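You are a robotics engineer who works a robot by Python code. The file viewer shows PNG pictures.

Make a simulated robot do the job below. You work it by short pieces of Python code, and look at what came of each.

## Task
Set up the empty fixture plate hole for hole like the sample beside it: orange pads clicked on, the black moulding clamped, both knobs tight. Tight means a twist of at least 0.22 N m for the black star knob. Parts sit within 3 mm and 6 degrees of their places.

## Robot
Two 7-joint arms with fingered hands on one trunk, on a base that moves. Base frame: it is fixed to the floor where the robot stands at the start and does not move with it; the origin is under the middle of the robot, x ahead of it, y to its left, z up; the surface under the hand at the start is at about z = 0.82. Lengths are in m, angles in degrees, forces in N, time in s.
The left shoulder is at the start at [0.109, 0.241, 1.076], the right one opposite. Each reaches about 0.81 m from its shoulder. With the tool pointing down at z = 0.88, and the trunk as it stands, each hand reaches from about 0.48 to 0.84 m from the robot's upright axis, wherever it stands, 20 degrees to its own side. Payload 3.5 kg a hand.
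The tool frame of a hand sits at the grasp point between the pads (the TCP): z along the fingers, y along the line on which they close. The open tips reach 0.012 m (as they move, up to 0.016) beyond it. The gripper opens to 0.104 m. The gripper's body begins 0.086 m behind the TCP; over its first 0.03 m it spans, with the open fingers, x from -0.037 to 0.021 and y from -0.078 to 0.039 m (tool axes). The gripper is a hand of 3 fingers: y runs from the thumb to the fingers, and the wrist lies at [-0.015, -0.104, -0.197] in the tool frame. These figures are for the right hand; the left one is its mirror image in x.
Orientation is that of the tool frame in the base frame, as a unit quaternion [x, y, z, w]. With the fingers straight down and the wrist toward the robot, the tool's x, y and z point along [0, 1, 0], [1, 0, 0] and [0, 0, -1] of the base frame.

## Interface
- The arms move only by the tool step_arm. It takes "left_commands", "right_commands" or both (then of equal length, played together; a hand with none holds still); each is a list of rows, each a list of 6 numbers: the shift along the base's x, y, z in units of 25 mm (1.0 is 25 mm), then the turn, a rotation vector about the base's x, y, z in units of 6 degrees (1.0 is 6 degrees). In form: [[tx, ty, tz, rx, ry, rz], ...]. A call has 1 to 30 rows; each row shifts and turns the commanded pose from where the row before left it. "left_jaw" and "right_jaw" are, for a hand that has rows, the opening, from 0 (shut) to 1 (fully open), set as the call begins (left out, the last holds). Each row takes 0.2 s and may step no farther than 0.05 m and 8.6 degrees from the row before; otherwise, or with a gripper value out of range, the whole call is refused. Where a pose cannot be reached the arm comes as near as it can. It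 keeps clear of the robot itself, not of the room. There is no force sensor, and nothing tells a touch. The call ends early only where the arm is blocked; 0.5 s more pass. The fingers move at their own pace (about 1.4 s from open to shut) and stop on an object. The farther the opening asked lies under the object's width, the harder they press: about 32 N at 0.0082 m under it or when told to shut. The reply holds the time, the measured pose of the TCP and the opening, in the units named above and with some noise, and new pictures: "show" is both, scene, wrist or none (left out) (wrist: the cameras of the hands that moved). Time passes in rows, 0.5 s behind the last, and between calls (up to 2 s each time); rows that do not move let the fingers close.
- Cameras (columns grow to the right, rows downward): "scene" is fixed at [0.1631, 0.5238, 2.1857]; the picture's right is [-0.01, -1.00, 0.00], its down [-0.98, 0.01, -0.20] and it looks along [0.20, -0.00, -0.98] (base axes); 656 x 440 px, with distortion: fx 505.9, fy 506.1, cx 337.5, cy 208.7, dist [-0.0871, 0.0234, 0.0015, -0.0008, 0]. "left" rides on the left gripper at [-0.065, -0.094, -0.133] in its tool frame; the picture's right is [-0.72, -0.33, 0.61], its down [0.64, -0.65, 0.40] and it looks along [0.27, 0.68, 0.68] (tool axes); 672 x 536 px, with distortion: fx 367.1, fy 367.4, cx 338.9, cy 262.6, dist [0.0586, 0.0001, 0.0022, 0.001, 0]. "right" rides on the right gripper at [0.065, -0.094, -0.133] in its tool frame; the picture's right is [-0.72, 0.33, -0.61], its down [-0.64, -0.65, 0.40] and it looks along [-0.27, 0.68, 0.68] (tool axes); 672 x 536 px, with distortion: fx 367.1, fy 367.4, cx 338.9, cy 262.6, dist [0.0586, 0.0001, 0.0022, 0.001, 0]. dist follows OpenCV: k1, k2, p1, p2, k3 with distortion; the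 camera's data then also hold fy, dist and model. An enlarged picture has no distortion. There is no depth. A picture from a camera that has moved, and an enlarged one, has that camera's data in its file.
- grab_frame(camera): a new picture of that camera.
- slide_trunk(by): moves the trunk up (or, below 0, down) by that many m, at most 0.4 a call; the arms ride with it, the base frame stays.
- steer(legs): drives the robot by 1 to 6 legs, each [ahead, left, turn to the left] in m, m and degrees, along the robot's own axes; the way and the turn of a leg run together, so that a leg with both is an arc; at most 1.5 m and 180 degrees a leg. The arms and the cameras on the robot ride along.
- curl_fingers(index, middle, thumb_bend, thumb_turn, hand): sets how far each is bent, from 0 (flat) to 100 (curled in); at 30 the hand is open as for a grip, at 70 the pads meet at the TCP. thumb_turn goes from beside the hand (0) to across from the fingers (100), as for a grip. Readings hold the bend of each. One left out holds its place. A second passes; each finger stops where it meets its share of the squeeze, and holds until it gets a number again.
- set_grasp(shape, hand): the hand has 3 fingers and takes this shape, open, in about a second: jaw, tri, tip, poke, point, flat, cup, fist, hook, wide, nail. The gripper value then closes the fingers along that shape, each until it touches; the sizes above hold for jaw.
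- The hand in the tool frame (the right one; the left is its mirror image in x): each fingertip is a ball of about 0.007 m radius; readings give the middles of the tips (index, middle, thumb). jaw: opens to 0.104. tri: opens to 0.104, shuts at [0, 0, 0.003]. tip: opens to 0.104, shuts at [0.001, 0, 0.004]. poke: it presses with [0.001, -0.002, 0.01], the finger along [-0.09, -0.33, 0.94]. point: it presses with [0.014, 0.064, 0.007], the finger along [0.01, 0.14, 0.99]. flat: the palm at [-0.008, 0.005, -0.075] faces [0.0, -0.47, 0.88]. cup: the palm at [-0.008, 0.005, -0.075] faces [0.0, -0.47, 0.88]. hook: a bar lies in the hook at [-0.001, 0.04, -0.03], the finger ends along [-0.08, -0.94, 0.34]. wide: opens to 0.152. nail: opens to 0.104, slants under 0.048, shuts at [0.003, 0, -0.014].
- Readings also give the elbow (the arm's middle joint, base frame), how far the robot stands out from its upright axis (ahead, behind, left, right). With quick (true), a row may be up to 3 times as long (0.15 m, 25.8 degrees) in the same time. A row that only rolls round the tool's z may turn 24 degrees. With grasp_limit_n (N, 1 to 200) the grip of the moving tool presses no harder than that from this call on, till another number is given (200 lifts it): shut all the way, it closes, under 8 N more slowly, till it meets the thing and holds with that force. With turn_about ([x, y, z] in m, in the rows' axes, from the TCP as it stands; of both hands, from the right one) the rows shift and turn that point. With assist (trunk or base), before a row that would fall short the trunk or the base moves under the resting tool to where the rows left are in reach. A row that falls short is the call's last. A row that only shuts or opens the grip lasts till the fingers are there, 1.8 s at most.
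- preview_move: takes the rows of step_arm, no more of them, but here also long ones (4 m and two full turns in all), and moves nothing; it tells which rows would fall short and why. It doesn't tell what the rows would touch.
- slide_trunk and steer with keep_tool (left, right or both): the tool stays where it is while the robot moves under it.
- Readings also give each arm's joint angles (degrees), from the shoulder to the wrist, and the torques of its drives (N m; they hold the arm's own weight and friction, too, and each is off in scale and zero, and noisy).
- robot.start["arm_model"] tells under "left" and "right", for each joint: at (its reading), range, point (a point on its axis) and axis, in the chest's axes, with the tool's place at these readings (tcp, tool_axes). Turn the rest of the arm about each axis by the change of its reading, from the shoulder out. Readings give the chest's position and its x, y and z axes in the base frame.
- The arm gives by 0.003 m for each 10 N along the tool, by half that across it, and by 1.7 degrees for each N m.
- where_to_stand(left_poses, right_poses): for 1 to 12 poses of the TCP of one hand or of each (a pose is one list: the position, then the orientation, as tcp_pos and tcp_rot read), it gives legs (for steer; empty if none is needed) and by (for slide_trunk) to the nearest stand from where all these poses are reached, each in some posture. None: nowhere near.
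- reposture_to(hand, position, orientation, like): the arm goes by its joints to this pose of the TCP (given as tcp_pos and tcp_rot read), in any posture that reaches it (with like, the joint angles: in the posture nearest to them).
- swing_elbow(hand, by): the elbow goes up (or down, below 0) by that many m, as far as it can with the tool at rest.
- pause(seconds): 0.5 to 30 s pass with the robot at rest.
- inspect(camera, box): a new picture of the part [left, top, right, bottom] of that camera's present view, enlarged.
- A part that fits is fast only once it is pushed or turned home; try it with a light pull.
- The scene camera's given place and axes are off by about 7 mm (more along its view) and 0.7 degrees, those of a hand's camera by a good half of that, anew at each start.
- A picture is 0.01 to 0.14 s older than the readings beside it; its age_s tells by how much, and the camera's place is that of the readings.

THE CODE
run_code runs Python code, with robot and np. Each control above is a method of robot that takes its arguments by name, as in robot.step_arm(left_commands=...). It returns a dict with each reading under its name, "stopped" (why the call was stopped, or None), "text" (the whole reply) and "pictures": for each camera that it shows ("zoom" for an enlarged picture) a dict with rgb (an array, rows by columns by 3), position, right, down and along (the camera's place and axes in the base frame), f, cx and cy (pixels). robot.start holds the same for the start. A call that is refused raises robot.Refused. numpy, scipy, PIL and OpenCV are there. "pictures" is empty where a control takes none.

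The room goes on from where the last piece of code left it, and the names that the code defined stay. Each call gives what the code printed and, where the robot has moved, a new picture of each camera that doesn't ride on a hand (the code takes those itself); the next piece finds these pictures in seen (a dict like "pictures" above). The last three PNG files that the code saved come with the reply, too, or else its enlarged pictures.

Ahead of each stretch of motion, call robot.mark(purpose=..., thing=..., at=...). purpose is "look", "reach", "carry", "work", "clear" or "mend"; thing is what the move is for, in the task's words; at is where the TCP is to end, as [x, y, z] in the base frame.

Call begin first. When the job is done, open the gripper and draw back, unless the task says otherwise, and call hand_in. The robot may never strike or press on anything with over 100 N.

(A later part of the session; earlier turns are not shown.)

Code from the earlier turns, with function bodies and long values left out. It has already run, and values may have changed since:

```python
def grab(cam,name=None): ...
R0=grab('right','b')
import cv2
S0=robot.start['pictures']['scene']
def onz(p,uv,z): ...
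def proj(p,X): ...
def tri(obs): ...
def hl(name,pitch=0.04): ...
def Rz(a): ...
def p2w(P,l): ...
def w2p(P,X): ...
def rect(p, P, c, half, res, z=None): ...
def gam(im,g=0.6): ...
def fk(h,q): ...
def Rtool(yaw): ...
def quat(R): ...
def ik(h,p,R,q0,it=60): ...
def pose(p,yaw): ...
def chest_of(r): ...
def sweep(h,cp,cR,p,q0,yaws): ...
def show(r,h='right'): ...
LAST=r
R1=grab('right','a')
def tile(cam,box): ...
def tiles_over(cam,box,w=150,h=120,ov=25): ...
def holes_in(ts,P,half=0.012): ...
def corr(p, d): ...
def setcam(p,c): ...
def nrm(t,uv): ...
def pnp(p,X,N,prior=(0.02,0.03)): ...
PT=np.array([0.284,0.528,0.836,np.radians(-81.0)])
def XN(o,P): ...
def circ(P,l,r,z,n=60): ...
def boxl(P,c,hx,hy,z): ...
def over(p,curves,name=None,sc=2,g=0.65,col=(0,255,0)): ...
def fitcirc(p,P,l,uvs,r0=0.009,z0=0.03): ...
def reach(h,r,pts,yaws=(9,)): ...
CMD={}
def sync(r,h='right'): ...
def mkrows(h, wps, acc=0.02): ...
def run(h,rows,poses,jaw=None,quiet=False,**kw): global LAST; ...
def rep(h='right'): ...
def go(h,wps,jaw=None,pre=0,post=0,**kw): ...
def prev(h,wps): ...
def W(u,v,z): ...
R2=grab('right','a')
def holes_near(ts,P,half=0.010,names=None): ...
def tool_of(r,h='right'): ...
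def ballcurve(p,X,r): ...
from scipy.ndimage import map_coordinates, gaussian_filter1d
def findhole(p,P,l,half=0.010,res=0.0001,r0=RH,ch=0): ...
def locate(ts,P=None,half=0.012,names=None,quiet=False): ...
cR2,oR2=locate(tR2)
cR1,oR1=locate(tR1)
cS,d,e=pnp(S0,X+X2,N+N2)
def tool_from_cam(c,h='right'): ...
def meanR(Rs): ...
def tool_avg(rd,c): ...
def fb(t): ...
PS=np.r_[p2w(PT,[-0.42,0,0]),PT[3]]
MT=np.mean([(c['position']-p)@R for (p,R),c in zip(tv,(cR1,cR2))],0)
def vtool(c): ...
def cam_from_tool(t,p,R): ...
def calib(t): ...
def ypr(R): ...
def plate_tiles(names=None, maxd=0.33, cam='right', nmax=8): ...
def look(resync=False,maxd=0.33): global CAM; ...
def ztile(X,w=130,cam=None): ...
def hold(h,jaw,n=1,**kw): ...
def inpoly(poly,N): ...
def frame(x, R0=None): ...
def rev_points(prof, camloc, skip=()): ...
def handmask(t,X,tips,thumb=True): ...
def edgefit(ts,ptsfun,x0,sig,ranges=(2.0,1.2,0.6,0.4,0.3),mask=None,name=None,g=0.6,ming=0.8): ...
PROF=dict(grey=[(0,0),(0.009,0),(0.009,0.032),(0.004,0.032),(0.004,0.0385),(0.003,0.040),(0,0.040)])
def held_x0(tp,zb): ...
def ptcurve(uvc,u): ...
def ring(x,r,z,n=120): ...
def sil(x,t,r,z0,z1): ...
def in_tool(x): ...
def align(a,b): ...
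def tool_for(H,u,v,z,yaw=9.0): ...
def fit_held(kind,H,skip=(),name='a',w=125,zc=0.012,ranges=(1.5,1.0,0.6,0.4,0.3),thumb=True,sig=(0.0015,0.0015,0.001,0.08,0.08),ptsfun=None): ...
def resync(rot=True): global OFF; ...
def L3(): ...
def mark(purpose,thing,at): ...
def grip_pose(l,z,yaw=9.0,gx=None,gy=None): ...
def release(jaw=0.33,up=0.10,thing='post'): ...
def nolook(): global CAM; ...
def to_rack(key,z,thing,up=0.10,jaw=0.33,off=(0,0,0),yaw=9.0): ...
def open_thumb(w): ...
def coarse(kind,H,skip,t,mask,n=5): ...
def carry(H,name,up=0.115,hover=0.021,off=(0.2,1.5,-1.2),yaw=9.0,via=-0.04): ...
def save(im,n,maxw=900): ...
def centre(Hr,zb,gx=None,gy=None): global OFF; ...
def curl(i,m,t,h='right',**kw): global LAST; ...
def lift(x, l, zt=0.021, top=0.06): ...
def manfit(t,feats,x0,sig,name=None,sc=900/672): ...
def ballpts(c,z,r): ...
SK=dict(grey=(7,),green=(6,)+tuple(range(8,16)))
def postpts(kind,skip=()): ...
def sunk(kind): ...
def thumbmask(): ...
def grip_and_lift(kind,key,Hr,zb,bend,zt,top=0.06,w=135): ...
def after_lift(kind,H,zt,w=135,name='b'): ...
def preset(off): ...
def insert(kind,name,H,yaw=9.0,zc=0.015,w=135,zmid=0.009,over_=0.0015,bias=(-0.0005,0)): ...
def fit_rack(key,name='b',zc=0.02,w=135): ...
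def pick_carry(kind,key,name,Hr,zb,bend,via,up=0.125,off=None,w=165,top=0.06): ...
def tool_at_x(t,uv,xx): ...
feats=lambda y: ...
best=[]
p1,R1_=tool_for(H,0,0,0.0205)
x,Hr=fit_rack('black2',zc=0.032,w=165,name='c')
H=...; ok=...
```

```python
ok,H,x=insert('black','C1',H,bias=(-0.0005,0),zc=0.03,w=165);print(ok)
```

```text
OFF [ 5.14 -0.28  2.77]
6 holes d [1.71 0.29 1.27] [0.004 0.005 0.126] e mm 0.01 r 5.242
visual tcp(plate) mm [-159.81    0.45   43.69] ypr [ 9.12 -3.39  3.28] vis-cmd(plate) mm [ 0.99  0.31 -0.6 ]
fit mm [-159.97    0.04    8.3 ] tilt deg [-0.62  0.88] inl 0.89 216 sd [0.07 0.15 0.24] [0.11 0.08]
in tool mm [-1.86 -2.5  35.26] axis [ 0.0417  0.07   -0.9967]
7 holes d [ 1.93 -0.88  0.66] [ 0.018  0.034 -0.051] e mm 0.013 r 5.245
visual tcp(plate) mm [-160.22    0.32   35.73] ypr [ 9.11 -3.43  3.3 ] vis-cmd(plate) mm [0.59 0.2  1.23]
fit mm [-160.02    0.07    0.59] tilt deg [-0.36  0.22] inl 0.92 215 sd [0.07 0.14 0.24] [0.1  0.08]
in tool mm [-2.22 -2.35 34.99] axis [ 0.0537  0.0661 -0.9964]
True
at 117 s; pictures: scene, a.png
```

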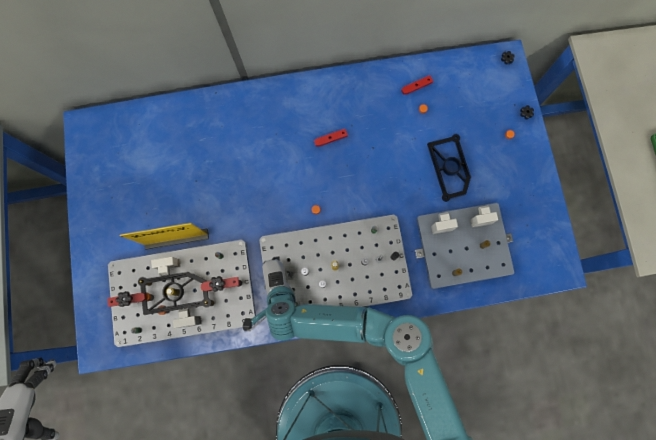

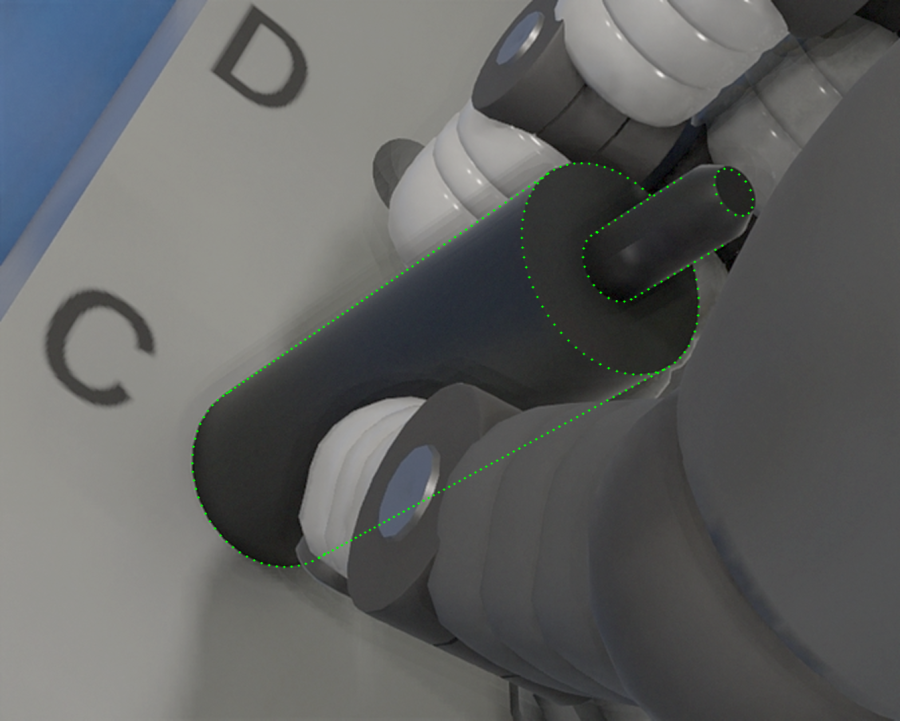

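```python
def stile(uv,w=109): 
    h=w*440/656;x=np.clip(uv[0]-w/2,0,656-w);y=np.clip(uv[1]-h/2,0,440-h);return setcam(tile('scene',[x,y,x+w,y+h]),cS)
LOOSE=dict(pad1=(316,209),pad2=(423,108),pad3=(510,133),knob1=(507,58),knob2=(527,112),strap1=(331,137),strap2=(417,85),mould=(450,167))
ST={k:stile(uv,120 if k=='mould' else 109) for k,uv in LOOSE.items()}
ims=[]
for k,uv in LOOSE.items():
    z=-0.008;l=w2p(PT,onz(setcam(S0,cS),uv,PT[2]+z));l=np.round(l,3);print(k,l)
    if k!='mould':
        im,U,V=rect(ST[k],PT,[l[0],l[1],z],(0.06 if 'strap' in k else 0.03,0.03),0.0002);ims.append(gam(im,0.6))
save(np.vstack([np.hstack([ims[0],ims[1],ims[2],ims[3]])[:,:1200],np.hstack([ims[5],ims[6]])[:,:1200]]),'a',1200)
# table height from the pad seen by three cameras
for uvs in ([(setcam(S0,cS),(423.3,107.8)),(setcam(R2,cR2),(427.3,134.5))],[(setcam(S0,cS),(315.7,209.2)),(setcam(R1,cR1),(251.3,340))]):
    X,e=tri(uvs);print(w2p(PT,X),e)
```

```text
pad1 [-0.025  0.167 -0.008]
pad2 [ 0.326  0.41  -0.008]
pad3 [ 0.559  0.295 -0.008]
knob1 [ 0.609  0.528 -0.008]
knob2 [ 0.625  0.35  -0.008]
strap1 [ 0.049  0.366 -0.008]
strap2 [ 0.324  0.484 -0.008]
mould [ 0.365  0.224 -0.008]
[ 0.3279  0.412  -0.0118] [np.float64(0.00016206640223415973), np.float64(0.00016206640223412057)]
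[-0.0265  0.167  -0.0096] [np.float64(0.0003266021695242193), np.float64(0.0003266021695240834)]
at 117 s; pictures: a.png
```

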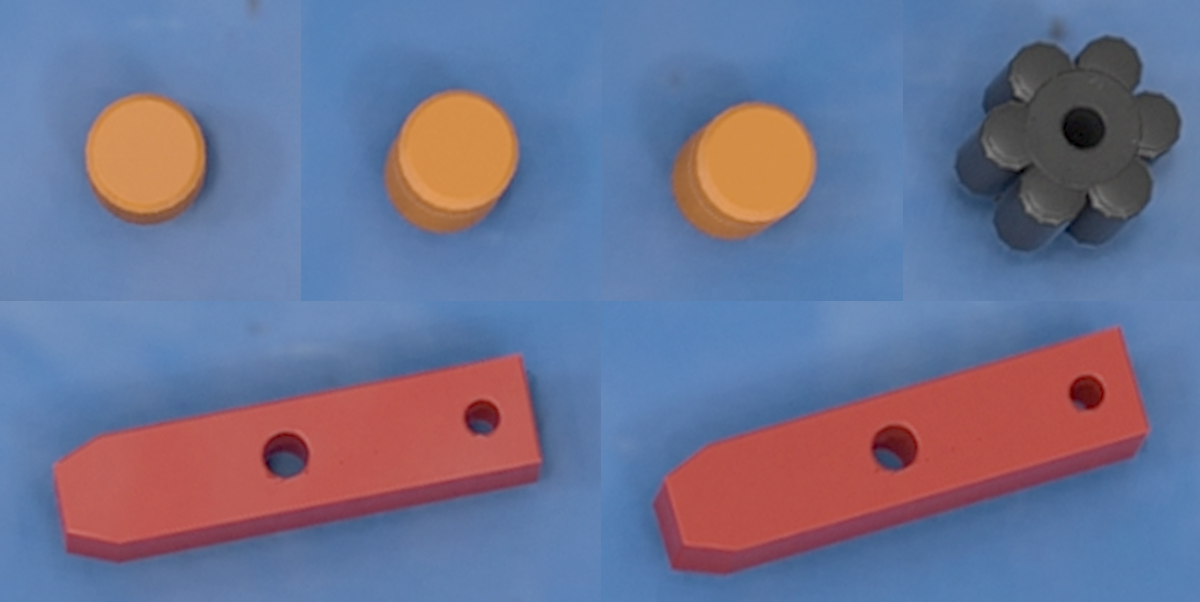

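```python
ims=[]
for k,c in (('knob1',[0.609,0.528,-0.002]),('knob2',[0.625,0.35,-0.002])):
    ims.append(gam(rect(ST[k],PT,c,0.03,0.00015)[0],0.5))
for n in('C2','C8'):
    X=p2w(PS,hl(n)+[0,0,0.086]);t=stile(proj(setcam(S0,cS),X));ims.append(gam(rect(t,PS,hl(n)+[0,0,0.086],0.03,0.00015)[0],0.5))
save(np.vstack([np.hstack(ims[:2]),np.hstack(ims[2:])]),'a',1000)
save(gam(cv2.resize(R0['rgb'][195:325,255:335],None,fx=6,fy=6,interpolation=cv2.INTER_CUBIC),0.5),'b')
```

```text
at 117 s; pictures: a.png, b.png
```

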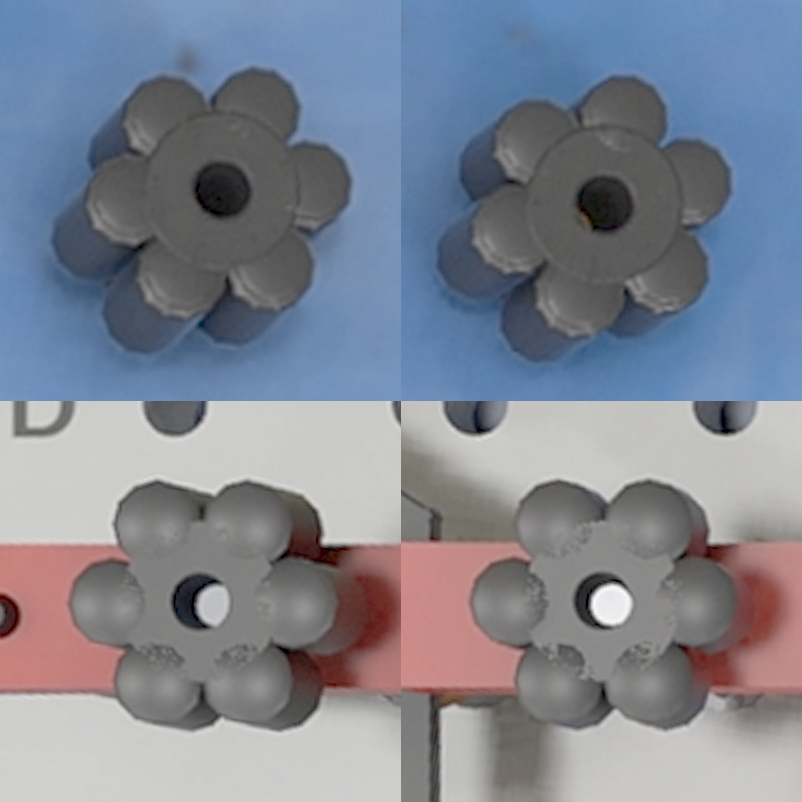

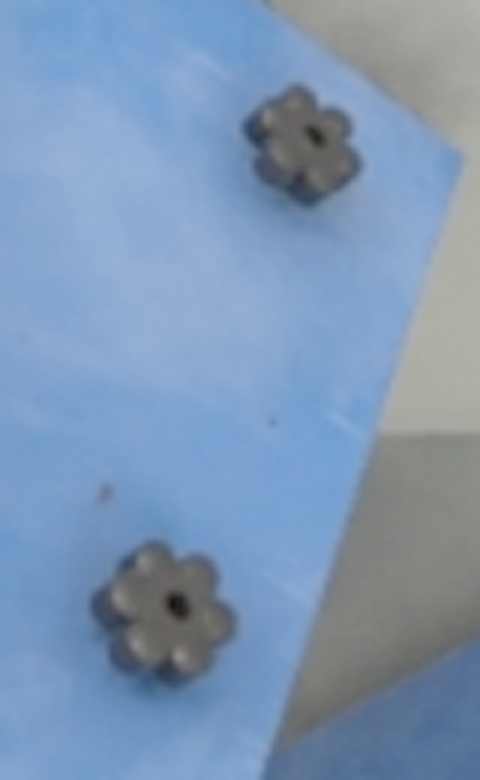

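```python
release(0.36)
l=L3();mark('reach','orange pad',W(-0.025,0.167,-0.007))
go('right',[(W(l[0],l[1],0.095),None,0.03),(W(l[0]+0.015,l[1]+0.01,0.125),9.0,0.03)])
def steer(legs,**kw):
    global LAST
    r=robot.steer(legs=legs,**kw);LAST=r;print('steer',r['stopped'],'base',r['robot x, y, heading'],'plate-frame',w2p(PT,list(r['robot x, y, heading'][:2])+[0])[:2],'chest',r['chest position'],r['stands out'])
    anchor();return r
def anchor():
    global CAM
    c=grab('right');p,R=tool_avg(LAST,c);CMD['right']=[p,R];CAM=cam_from_tool(c,p,R);sync(LAST,'left');print('anchored tcp(plate)',np.round(w2p(PT,p)*1000,1),ypr(R))
r=steer([[0.12,-0.03,0]])
try: look();resync()
except Exception as e: print('no look',e)
grab('right','a');
```

```text
t 119.3 tcp(plate) mm [-144.5   10.2  125.8] read-cmd mm [ 0.3 -1.3  0.8] deg [ 0.17 -0.15 -0.08] w 0.0373
   tips [[0.0053, 0.0267, 0.0035], [-0.0105, 0.0255, 0.0043], [0.0003, -0.0274, 0.0034]] q [89.5, 1.8, -93.7, 76.6, 47.5, -77.3, 82.3] tq [14.14, -1.15, 5.58, 0.35, -0.55, 0.14, -0.01] chestz 1.2297
steer None base [-0.1448, 0.5147, 10.1] plate-frame [-0.0549 -0.4295] chest [-0.107, 0.5204, 1.23] [0.624, 0.24, 0.586, 0.297]
anchored tcp(plate) [-116.5  130.3  126.4] [ 8.96 -0.22  0.16]
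4 holes d [-0.98 -1.25  0.64] [ 0.042 -0.166  0.006] e mm 0.008 r 5.243
visual tcp(plate) mm [-115.1   130.01  126.27] ypr [ 9.   -0.44  0.18] vis-cmd(plate) mm [ 1.38 -0.32 -0.16]
OFF [ 6.52 -0.6   2.61]
at 121 s; pictures: scene, a.png
```

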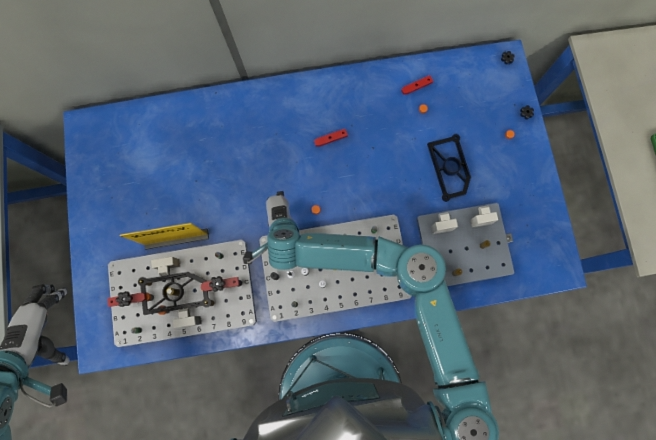

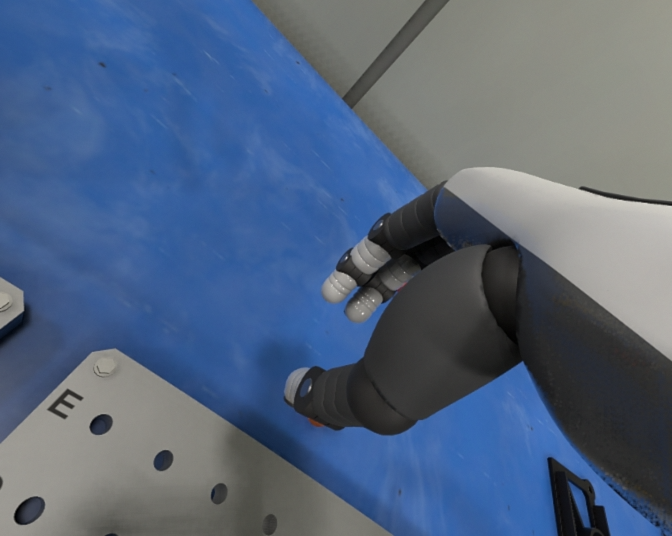

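```python
PROF['pad']=[(0,0),(0.0117,0),(0.0117,0.0115),(0.0102,0.013),(0,0.013)];SK['pad']=()
def padpts(c): return rev_points(PROF['pad'],c)
xp=edgefit(stile(LOOSE['pad1']),padpts,[-0.026,0.167,-0.02,0,0],[0.003,0.003,0.0003,0.002,0.002],ranges=(2,1.2,0.6,0.4))
pg,Rg=grip_pose(xp[:2],0.022)
go('right',[(W(-0.06,0.158,0.085),Rg,0.04),(pg,Rg,0.03)])
try: look()
except Exception as e: print('no look',e);nolook()
t=ztile(W(xp[0],xp[1],-0.013),w=112,cam=CAM)
over(t,[circ(PT,xp,r_,z_-0.02) for r_,z_ in PROF['pad'][1:4]],'a');grab('right','b');
```

```text
fit mm [-26.03 166.28 -19.9 ] tilt deg [-0.01 -0.02] inl 0.36 244 sd [0.04 0.07 0.3 ] [0.1  0.11]
t 122.7 tcp(plate) mm [-26.1 166.8  21.4] read-cmd mm [ 0.9 -0.1 -0.6] deg [ 0.21  0.42 -0.08] w 0.0373
   tips [[0.0053, 0.0267, 0.0035], [-0.0105, 0.0255, 0.0043], [0.0003, -0.0274, 0.0034]] q [79.7, 12.0, -98.1, 72.2, 40.4, -61.9, 78.5] tq [13.63, -0.26, 5.46, 0.29, -0.51, 0.26, -0.04] chestz 1.2306
1 holes d [ 0.49 -0.52  0.05] [-0.01 -0.01 -0.  ] e mm 0.0 r 5.224
visual tcp(plate) mm [-25.4  166.24  20.41] ypr [8.94 0.33 0.28] vis-cmd(plate) mm [ 0.93  0.26 -1.59]
at 123 s; pictures: scene, a.png, b.png
```

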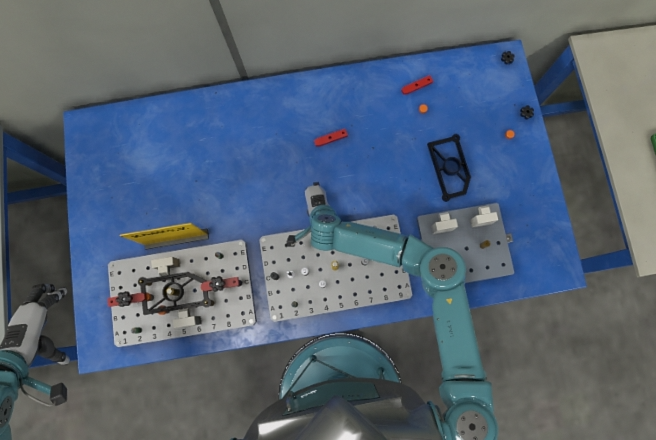

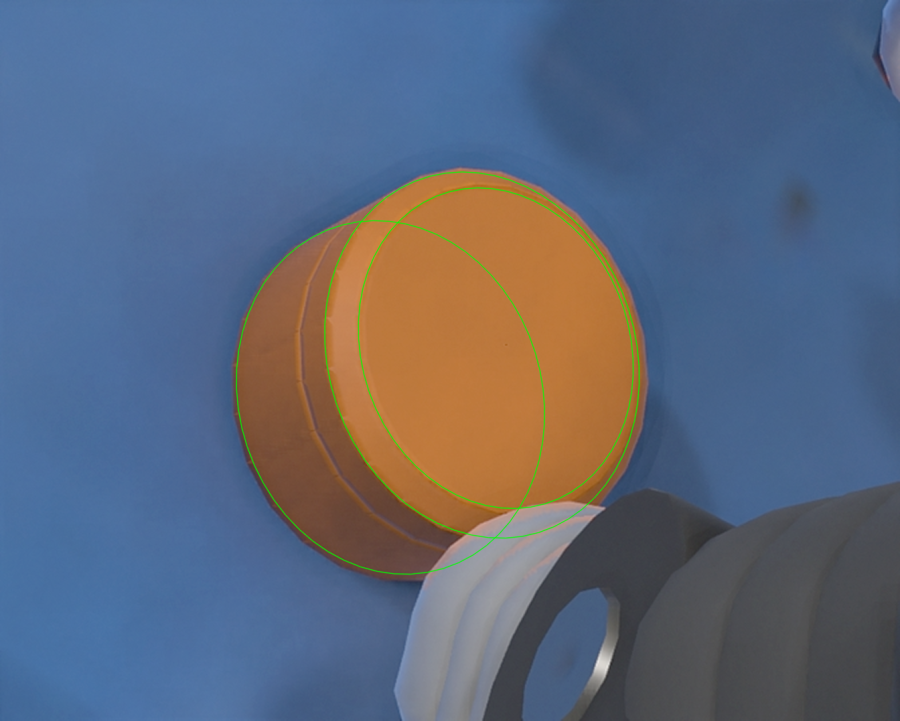

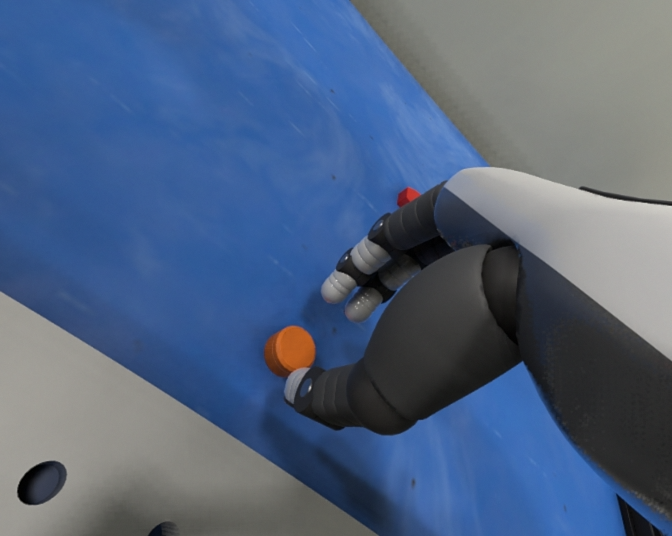

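```python
PROF['pad']=[(0,0),(0.0119,0),(0.0119,0.0115),(0.0104,0.013),(0,0.013)]
def fit_loose(ptsfun,x0,zc,w=112,name='a',sig=(0.003,0.003,0.0004,0.003,0.003),ranges=(2.5,1.5,1,0.6,0.4,0.3),**kw):
    t=ztile(W(x0[0],x0[1],x0[2]+zc),w=w,cam=CAM);tips=LAST['right_fingertips'];th=open_thumb(0)
    return edgefit(t,ptsfun,x0,sig,ranges=ranges,mask=lambda t,X:handmask(t,X,tips,th),name=name,**kw)
xp=fit_loose(padpts,[xp[0],xp[1],-0.02,0,0],0.007,name=None);resync()
GX,GY=-0.0005,0.0003
pg,Rg=grip_pose(xp[:2],-0.007)
go('right',[(pg+[0,0,0.012],Rg,0.012),(pg,Rg,0.006)])
nolook();x=fit_loose(padpts,[xp[0],xp[1],-0.02,0,0],0.007);Hr=in_tool(x)
```

```text
fit mm [-26.04 165.98 -19.18] tilt deg [ 0.   -0.07] inl 0.74 205 sd [0.09 0.15 0.23] [0.15 0.14]
OFF [ 7.45 -0.34  1.02]
t 124.0 tcp(plate) mm [-30.3 166.5  -6.2] read-cmd mm [0.2 3.9 0.8] deg [-0.32 -0.03  0.01] w 0.0373
   tips [[0.0053, 0.0267, 0.0035], [-0.0105, 0.0255, 0.0043], [0.0003, -0.0274, 0.0034]] q [76.6, 9.7, -98.9, 67.6, 37.5, -59.4, 79.0] tq [13.62, -0.15, 5.13, 0.88, -0.49, 0.1, -0.07] chestz 1.2306
read tcp(plate) mm [-30.22 165.92  -6.16] ypr [ 9.01 -0.03 -0.16] read-cmd(plate) [-3.68  0.25  0.84]
fit mm [-27.57 165.75 -18.85] tilt deg [ 0.2  -0.08] inl 0.74 190 sd [0.13 0.22 0.28] [0.15 0.14]
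in tool mm [-2.62 -0.18 12.7 ] axis [-0.0013 -0.0029 -1.    ]
at 124 s; pictures: scene, a.png
```

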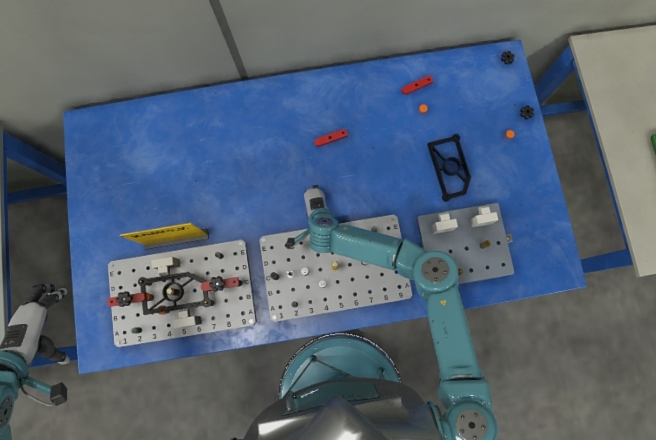

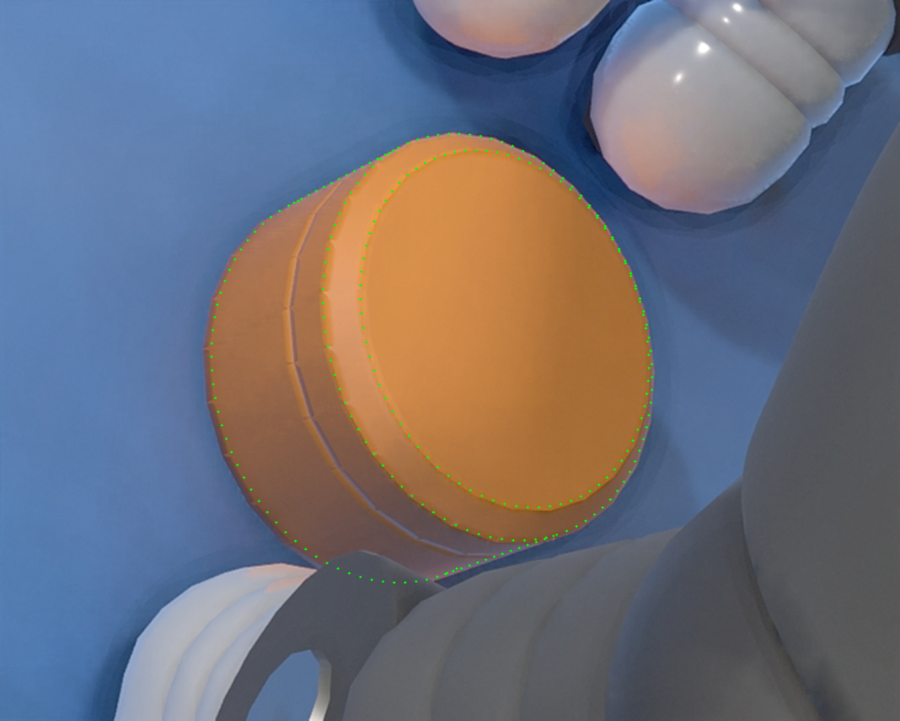

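```python
PROF['pad']=[(0,0),(0.01205,0),(0.01205,0.0084),(0.012,0.0085),(0.012,0.0115),(0.0105,0.013),(0,0.013)]
def padpts(c): return rev_points(PROF['pad'],c,(2,3))
x=fit_loose(padpts,[x[0],x[1],-0.02,0,0],0.007,name=None);Hr=in_tool(x)
Hr=centre(Hr,0.0122)
curl(64,66,63.8);nolook()
x,t=fit_held('pad',Hr,zc=0.007,w=112,ranges=(2.5,1.5,1,0.6,0.4,0.3),thumb=thumbmask(),ptsfun=padpts);H=in_tool(x)
```

```text
fit mm [-27.29 165.98 -19.25] tilt deg [ 0.06 -0.07] inl 0.83 192 sd [0.12 0.19 0.23] [0.14 0.14]
in tool mm [-2.9   0.05 13.1 ] axis [-0.0015 -0.0005 -1.    ]
centre by [ 2.4  -0.25 -0.9 ]
t 125.7 tcp(plate) mm [-26.  166.2  -6.4] read-cmd mm [0.5 2.  1.5] deg [-0.32 -0.03 -0.08] w 0.0185
   tips [[0.0062, 0.0181, 0.0026], [-0.0096, 0.0148, 0.0038], [0.0011, -0.0156, 0.0028]] q [76.6, 10.3, -98.9, 68.2, 37.4, -59.4, 79.1] tq [13.37, -0.97, 4.84, 0.66, -0.44, 0.11, -0.08] chestz 1.2306
   bend [63.0, 64.0, 64.0, 100.0] None
read tcp(plate) mm [-26.26 165.75  -7.57] ypr [ 8.98  0.01 -0.14] read-cmd(plate) [-2.12  0.32  0.33]
fit mm [-26.93 167.98 -18.58] tilt deg [ 7.98 -3.86] inl 0.7 158 sd [0.15 0.29 0.34] [0.44 0.32]
in tool mm [ 0.7   2.22 11.02] axis [ 0.0647 -0.1389 -0.9882]
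at 126 s; pictures: scene, a.png
```

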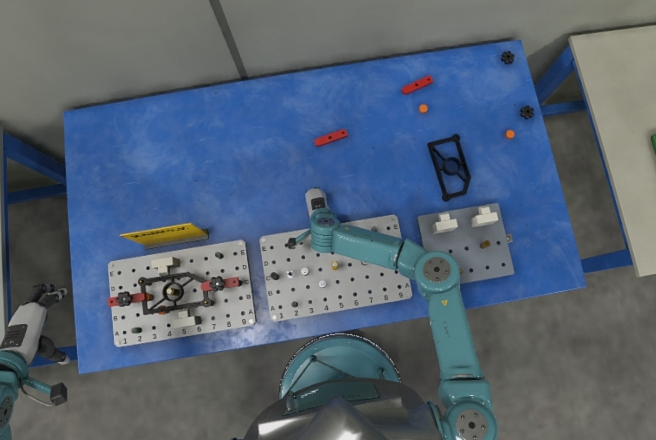

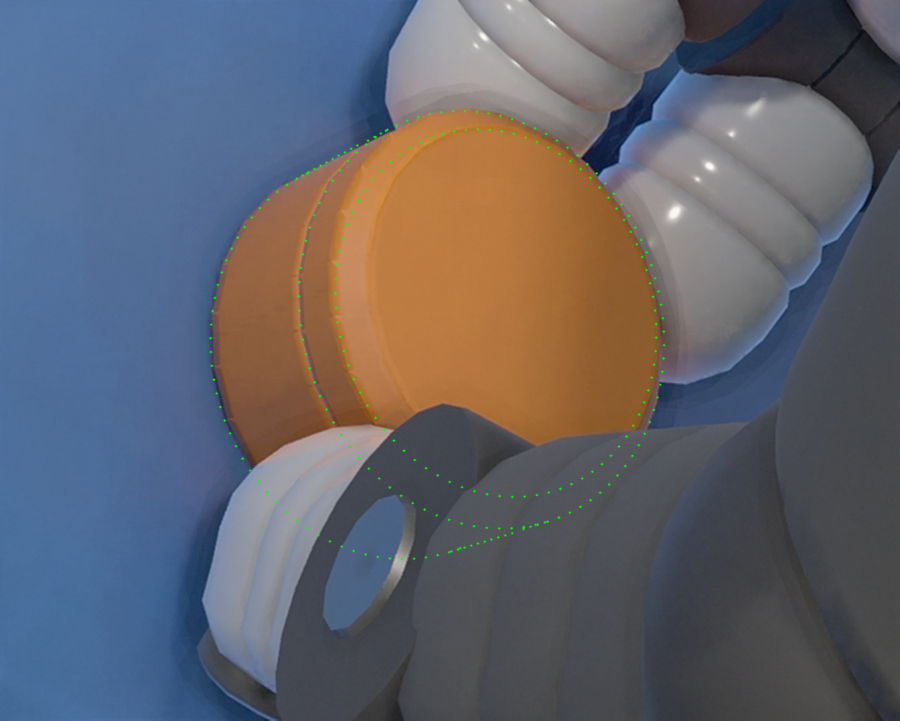

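```python
import io,contextlib
_edgefit=edgefit
def score(ts,ptsfun,x,mask,g=0.6):
    tot=0
    for t in (ts if isinstance(ts,list) else [ts]):
        im=cv2.GaussianBlur(255*(t['rgb'].astype(np.float32)/255)**g,(0,0),1.0)
        o,R=frame(x);P,T=ptsfun((t['position']-o)@R);X=o+P@R.T;uv=proj(t,X);H_,Wd=im.shape[:2];k=(uv[:,0]>3)&(uv[:,0]<Wd-4)&(uv[:,1]>3)&(uv[:,1]<H_-4)
        if mask is not None:k&=~mask(t,X)
        X,T,uv=X[k],T[k],uv[k]
        if len(X)<2: continue
        tn=proj(t,X+T@R.T*1e-4)-uv;tn/=np.linalg.norm(tn,axis=1,keepdims=True);nn=np.c_[-tn[:,1],tn[:,0]]
        f=lambda s:np.stack([map_coordinates(im[...,c],(uv+nn*s).T[::-1],order=1,mode='nearest') for c in range(3)],-1)
        tot+=np.sqrt(np.clip(np.sqrt(((f(1.5)-f(-1.5))**2).mean(-1)),0,25)).sum()
    return tot
def edgefit(ts,ptsfun,x0,sig,ranges=(2.0,1.2,0.6,0.4,0.3),mask=None,name=None,ns=6,jit=0.0012,**kw):
    rs=np.random.default_rng(1);res=[];x0=np.array(x0,float)
    for i in range(ns):
        xi=x0.copy()
        if i: xi[:2]+=rs.normal(0,jit,2);xi[3:]+=rs.normal(0,1,len(x0)-3)*np.minimum(np.array(sig[3:])*0.4,0.03)
        with contextlib.redirect_stdout(io.StringIO()):
            try: xi=_edgefit(ts,ptsfun,xi,sig,ranges=ranges if i%2==0 else ranges[1:],mask=mask,**kw)
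            except Exception as e: continue
        res.append((score(ts,ptsfun,xi,mask),xi))
    res.sort(key=lambda a:-a[0]);print('scores',[round(a[0]) for a in res])
    xb=res[0][1].copy()
    return _edgefit(ts,ptsfun,xb,sig,ranges=ranges[-2:],mask=mask,name=name,**kw)
x,t=fit_held('pad',Hr,zc=0.007,w=112,ranges=(2.5,1.5,1,0.6,0.4,0.3),thumb=thumbmask(),ptsfun=padpts,name='a');H=in_tool(x)
mark('carry','orange pad onto the grey post in C3',W(-0.08,0,0.044))
p0=CMD['right'][0];go('right',[(p0+[0,0,0.012],None,0.008),(p0+[0,0,0.05],None,0.025)])
nolook();x,t=fit_held('pad',H,zc=0.007,w=112,ranges=(2.5,1.5,1,0.6,0.4,0.3),thumb=thumbmask(),ptsfun=padpts,name='b');H=in_tool(x);print(LAST['right_bend'])
```

```text
scores [688, 688, 687, 685, 614, 614]
fit mm [-27.68 166.75 -17.76] tilt deg [1.32 1.59] inl 0.87 163 sd [0.16 0.3  0.35] [0.35 0.22]
in tool mm [ 1.45  1.   10.19] axis [-0.0302 -0.0232 -0.9993]
t 126.8 tcp(plate) mm [-26.  166.   44.1] read-cmd mm [0.3 1.9 2. ] deg [-0.24 -0.1  -0.08] w 0.0184
   tips [[0.0062, 0.0181, 0.0026], [-0.0107, 0.0159, 0.0024], [-0.0001, -0.0148, 0.0032]] q [82.0, 13.0, -97.4, 75.5, 41.4, -64.9, 78.5] tq [14.63, -0.6, 5.71, 0.28, -0.37, 0.13, -0.11] chestz 1.2308
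read tcp(plate) mm [-25.75 165.44  43.42] ypr [ 8.96 -0.06 -0.15] read-cmd(plate) [-1.61  0.02  1.31]
scores [714, 713, 713, 712, 613, 612]
fit mm [-27.21 166.65  33.78] tilt deg [0.89 1.99] inl 0.89 167 sd [0.14 0.28 0.32] [0.3  0.22]
in tool mm [1.49 1.2  9.64] axis [-0.0374 -0.0143 -0.9992]
[62.0, 64.0, 64.0, 100.0]
at 127 s; pictures: scene, a.png, b.png
```

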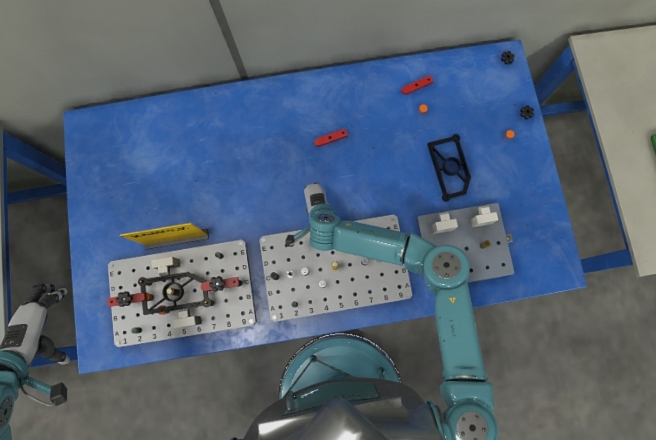

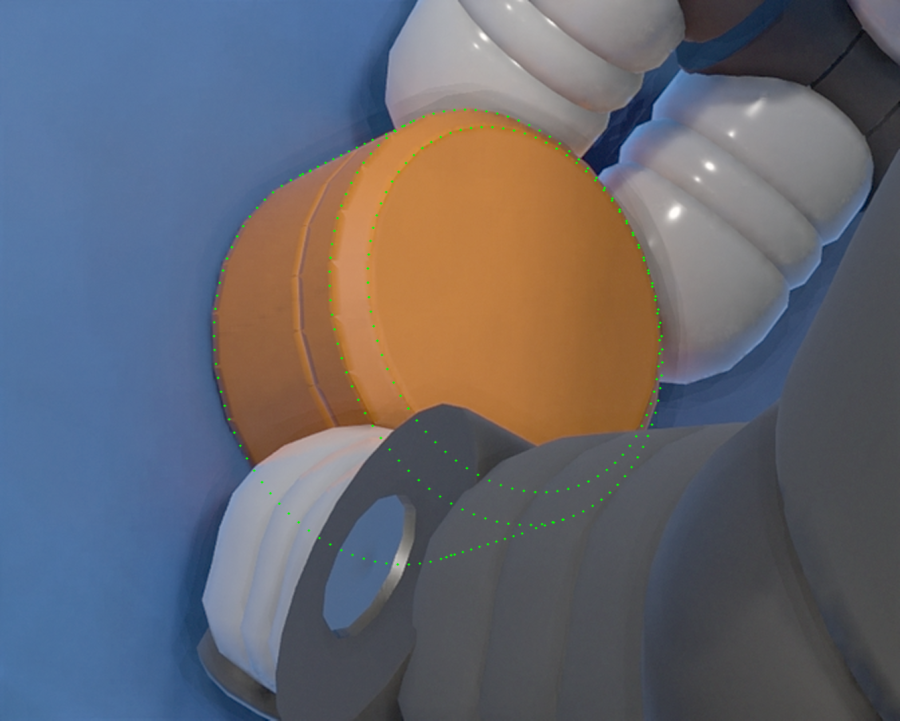

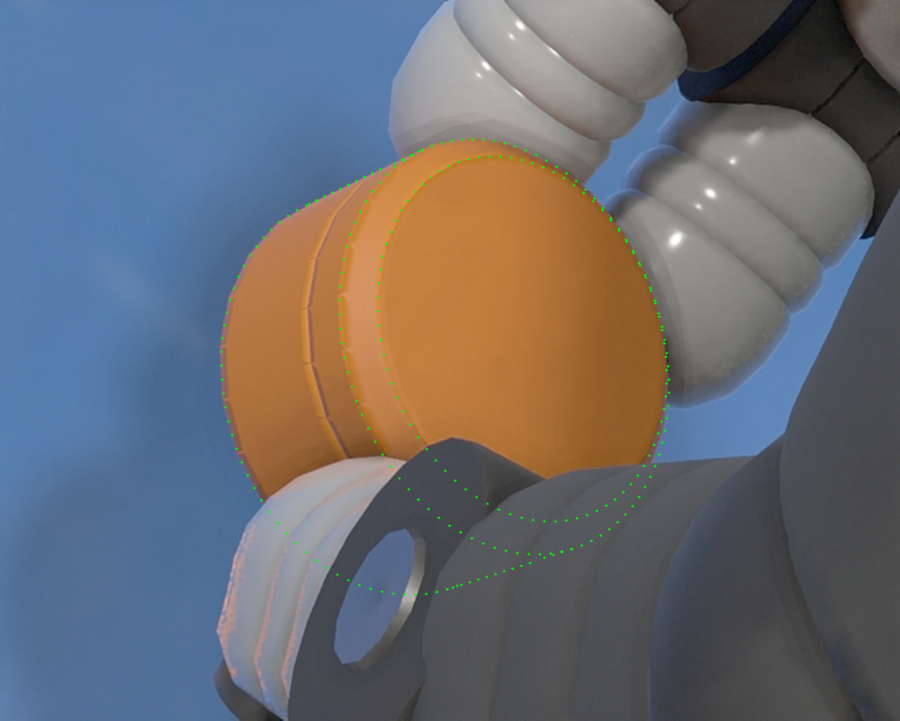

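```python
def deeper(H,dz):
    # move the estimate along the camera's ray until it lies dz deeper
    v=H[0]+H[1][:,2]*0.007-MT;return (H[0]+v/v[2]*dz,H[1])
H=deeper(H,0.0012);print(H[0])
preset((-1,0,1));pe,Re=tool_for(H,-0.08,0,0.0455)
go('right',[(W(-0.07,0.10,0.078),Re,0.035),(W(-0.079,0.015,0.078),Re,0.035),(W(-0.079,-0.001,0.068),Re,0.015),(pe,Re,0.01)])
look();x,t=fit_held('pad',H,zc=-0.005,w=130,ranges=(2.5,1.5,1,0.6,0.4,0.3),thumb=thumbmask(),ptsfun=padpts,name=None);H=deeper(in_tool(x),0.0012)
p,R=vtool(CAM);print('pad base',w2p(PT,p+R@H[0])*1000)
over(t,[circ(PT,hl('C3'),0.009,0),circ(PT,hl('C3'),0.009,0.032),circ(PT,hl('C3'),0.004,0.032),circ(PT,hl('C3'),0.003,0.04),ring(x,0.012,0),ring(x,0.0105,0.013)],'a');
```

```text
[0.0009 0.0021 0.0108]
t 129.0 tcp(plate) mm [-81.5  -1.3  56.5] read-cmd mm [0.3 2.1 0.1] deg [ 0.01  0.08 -0.08] w 0.0184
   tips [[0.0062, 0.0181, 0.0026], [-0.0107, 0.0159, 0.0024], [-0.0001, -0.0148, 0.0032]] q [81.0, 9.0, -100.9, 106.5, 36.7, -91.8, 102.5] tq [11.48, -0.96, 5.74, 1.31, -0.6, -0.02, -0.07] chestz 1.2307
10 holes d [ 1.3  -0.62 -0.07] [-0.011 -0.059  0.092] e mm 0.013 r 5.243
visual tcp(plate) mm [-80.36  -1.28  56.13] ypr [ 8.91  0.91 -2.2 ] vis-cmd(plate) mm [-0.88  0.61 -0.27]
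scores [702, 702, 702, 701, 658, 658]
fit mm [-81.49  -0.23  46.4 ] tilt deg [-0.13 -0.02] inl 0.87 167 sd [0.15 0.27 0.32] [0.28 0.21]
in tool mm [1.51 1.2  9.66] axis [-0.0381 -0.0137 -0.9992]
pad base [-80.8837   0.6047  45.209 ]
at 129 s; pictures: scene, a.png
```

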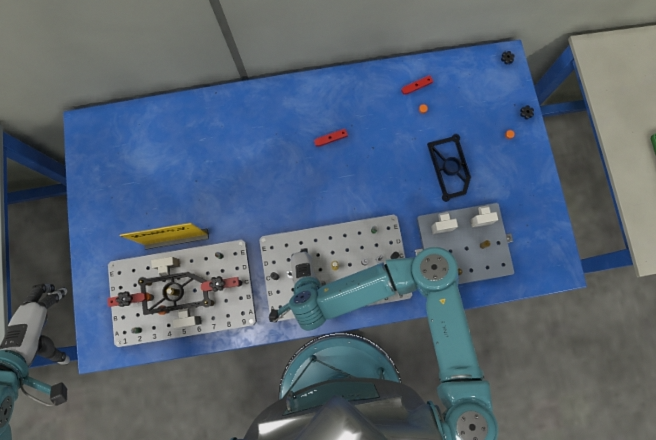

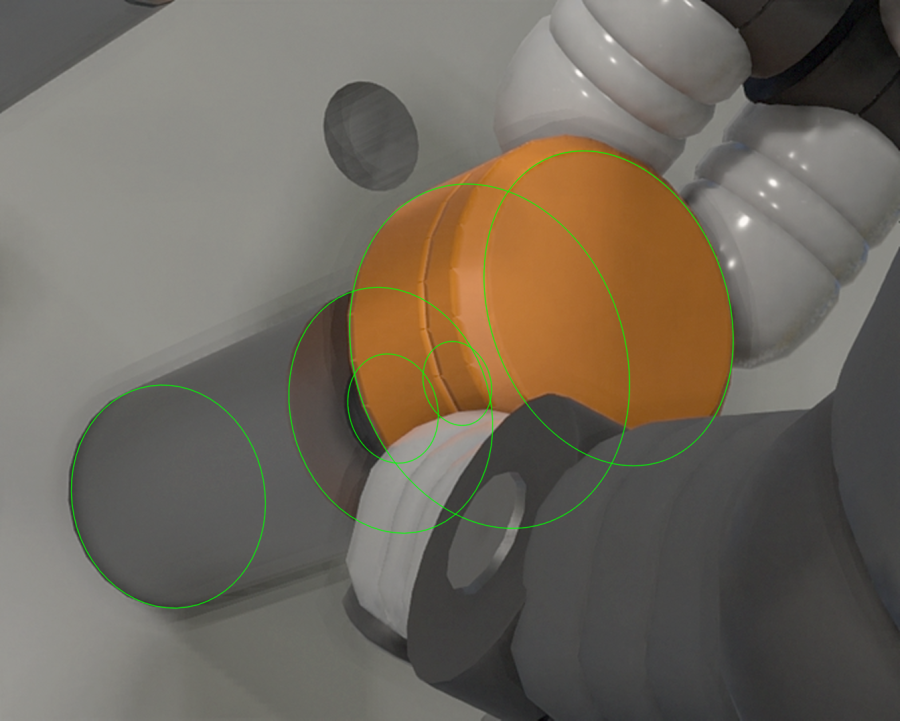

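```python
resync()
p1,R1_=tool_for(H,-0.08,0,0.0435);p2,_=tool_for(H,-0.08,0,0.036)
go('right',[(p1,R1_,0.0025),(p1-[0,0,0.0005],R1_,0.0007),(p2,R1_,0.0025)])
def padlook(name,H,nm='a',dz=0.0012):
    look();x,t=fit_held('pad',H,zc=-0.005,w=130,ranges=(2.5,1.5,1,0.6,0.4,0.3),thumb=thumbmask(),ptsfun=padpts,name=None);H=deeper(in_tool(x),dz)
    p,R=vtool(CAM);b=w2p(PT,p+R@H[0]);print('pad base',b*1000,LAST['right_bend'])
    over(t,[circ(PT,hl(name),0.009,0),circ(PT,hl(name),0.009,0.032),ring(x,0.012,0),ring(x,0.0105,0.013)],nm);return H,b
H2,b=padlook('C3',H)
```

```text
OFF [6.58 0.27 0.75]
t 130.3 tcp(plate) mm [-81.2  -3.4  48.2] read-cmd mm [-1.8  1.5  1.3] deg [-0.05  0.19 -0.08] w 0.0184
   tips [[0.0062, 0.0181, 0.0026], [-0.0107, 0.0159, 0.0024], [-0.0001, -0.0148, 0.0032]] q [80.0, 9.1, -101.6, 106.0, 35.6, -91.2, 102.7] tq [11.13, -1.16, 5.38, 1.09, -0.58, -0.02, -0.02] chestz 1.2307
10 holes d [ 0.88 -0.44  0.63] [0.007 0.065 0.016] e mm 0.012 r 5.243
visual tcp(plate) mm [-79.62  -2.63  47.39] ypr [ 8.96  0.94 -2.2 ] vis-cmd(plate) mm [-0.15 -0.73  0.48]
scores [699, 699, 698, 697, 638, 630]
fit mm [-80.28  -0.72  36.68] tilt deg [ 0.34 -0.06] inl 0.84 168 sd [0.18 0.32 0.37] [0.3  0.22]
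in tool mm [ 1.08  2.09 10.64] axis [-0.0374 -0.0223 -0.9991]
pad base [-79.6776   0.1155  35.4901] [62.0, 64.0, 64.0, 100.0]
at 130 s; pictures: scene, a.png
```

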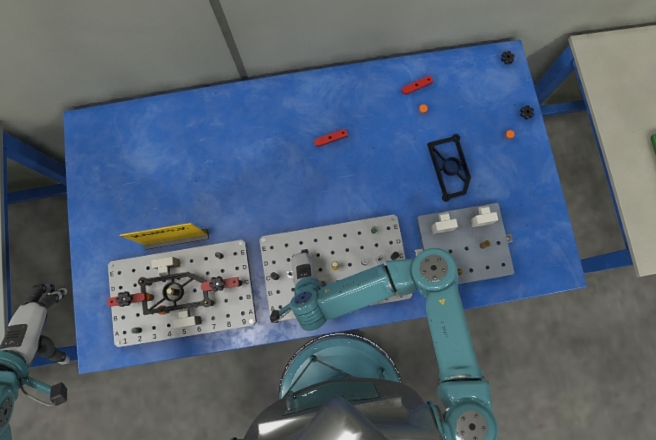

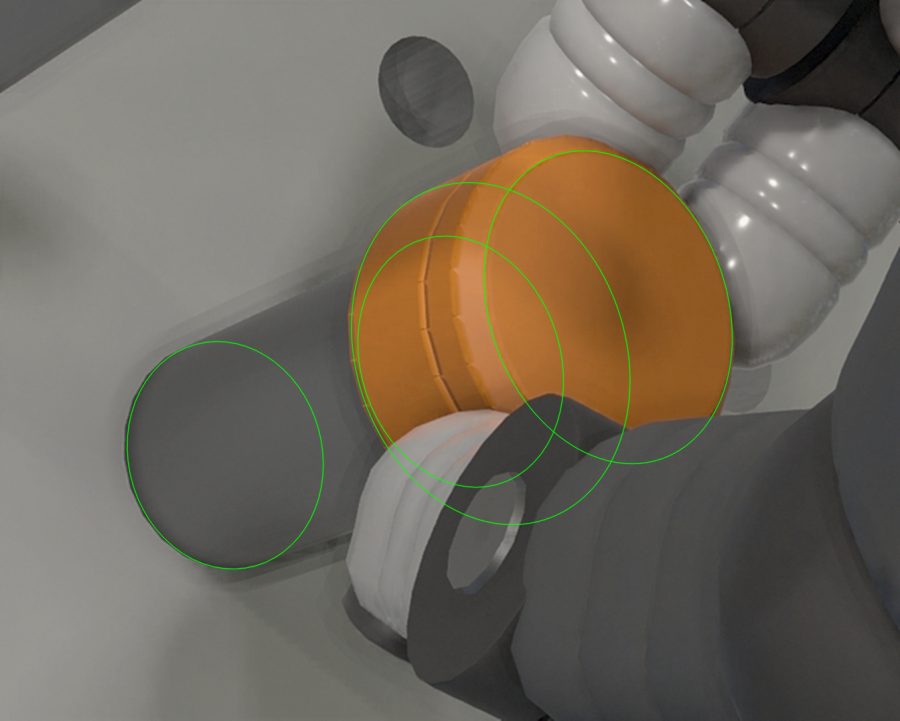

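```python
mark('work','click the orange pad onto the post in C3',CMD['right'][0]-[0,0,0.0065])
go('right',[(CMD['right'][0]+Rz(PT[3])@[0,0.0002,-0.0065],None,0.0025)])
H2,b=padlook('C3',H)
```

```text
t 131.4 tcp(plate) mm [-80.1   0.4  42.9] read-cmd mm [2.  1.  2.5] deg [-0.02 -0.13 -0.24] w 0.0201
   tips [[0.0058, 0.0119, 0.0051], [-0.0124, 0.0077, 0.0042], [-0.0006, -0.022, 0.004]] q [80.1, 8.9, -102.7, 105.1, 35.1, -90.1, 103.3] tq [8.53, -0.95, 3.27, 2.62, 1.04, 0.14, -0.23] chestz 1.2306
8 holes d [ 2.03 -0.55  0.51] [-0.009  0.019  0.028] e mm 0.01 r 5.243
visual tcp(plate) mm [-79.7    0.34  42.69] ypr [ 8.84  0.62 -2.13] vis-cmd(plate) mm [-0.24  2.04  2.28]
scores [648, 552, 422, 371, 370, 369]
fit mm [-80.02  -3.07  33.82] tilt deg [2.98 0.68] inl 0.82 165 sd [0.16 0.26 0.31] [0.35 0.22]
in tool mm [ 0.64 -3.31  8.89] axis [-0.0491 -0.0628 -0.9968]
pad base [-79.4062  -2.2683  32.633 ] [65.0, 68.0, 63.0, 100.0]
at 131 s; pictures: scene, a.png
```

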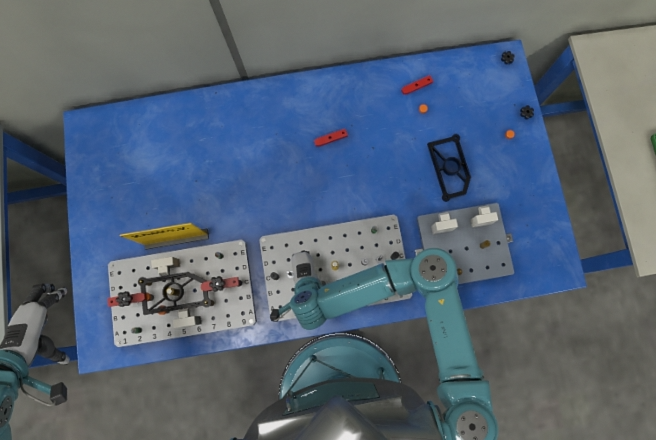

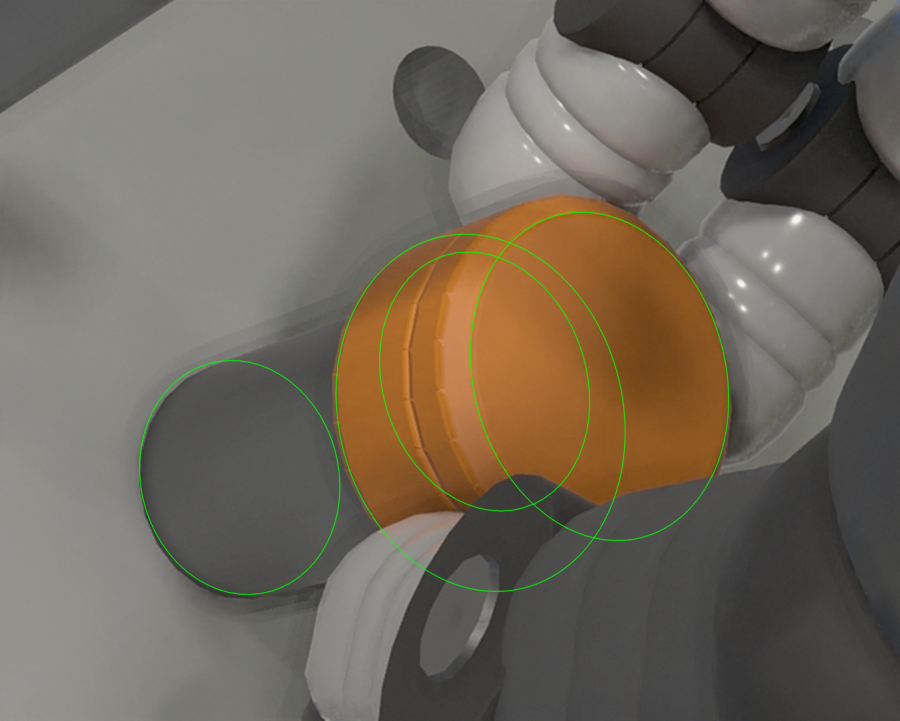

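```python
mark('work','light pull on the orange pad in C3',CMD['right'][0]+[0,0,0.007])
go('right',[(CMD['right'][0]+Rz(PT[3])@[0,0,0.007],None,0.003)])
H2,b=padlook('C3',H)
```

```text
t 132.5 tcp(plate) mm [-79.1   0.2  48.1] read-cmd mm [ 1.9 -0.   0.7] deg [ 0.05 -0.04 -0.08] w 0.0194
   tips [[0.0073, 0.0146, 0.0036], [-0.0113, 0.0137, 0.0049], [0.0003, -0.0193, 0.0045]] q [80.4, 9.1, -102.2, 105.9, 35.9, -90.6, 103.1] tq [11.87, -1.12, 5.91, 1.22, -0.46, -0.03, -0.07] chestz 1.2306
10 holes d [ 0.83 -0.87 -0.8 ] [ 0.029  0.068 -0.015] e mm 0.023 r 5.243
visual tcp(plate) mm [-78.78  -1.5   47.15] ypr [ 8.94  0.89 -2.21] vis-cmd(plate) mm [ 0.69  0.21 -0.26]
scores [655, 565, 564, 562, 374, 361]
fit mm [-78.96  -3.16  37.35] tilt deg [2.64 2.6 ] inl 0.93 158 sd [0.2  0.34 0.4 ] [0.31 0.22]
in tool mm [ 0.57 -1.51  9.81] axis [-0.0839 -0.0615 -0.9946]
pad base [-78.3477  -2.354   36.1614] [63.0, 64.0, 64.0, 100.0]
at 133 s; pictures: scene, a.png
```

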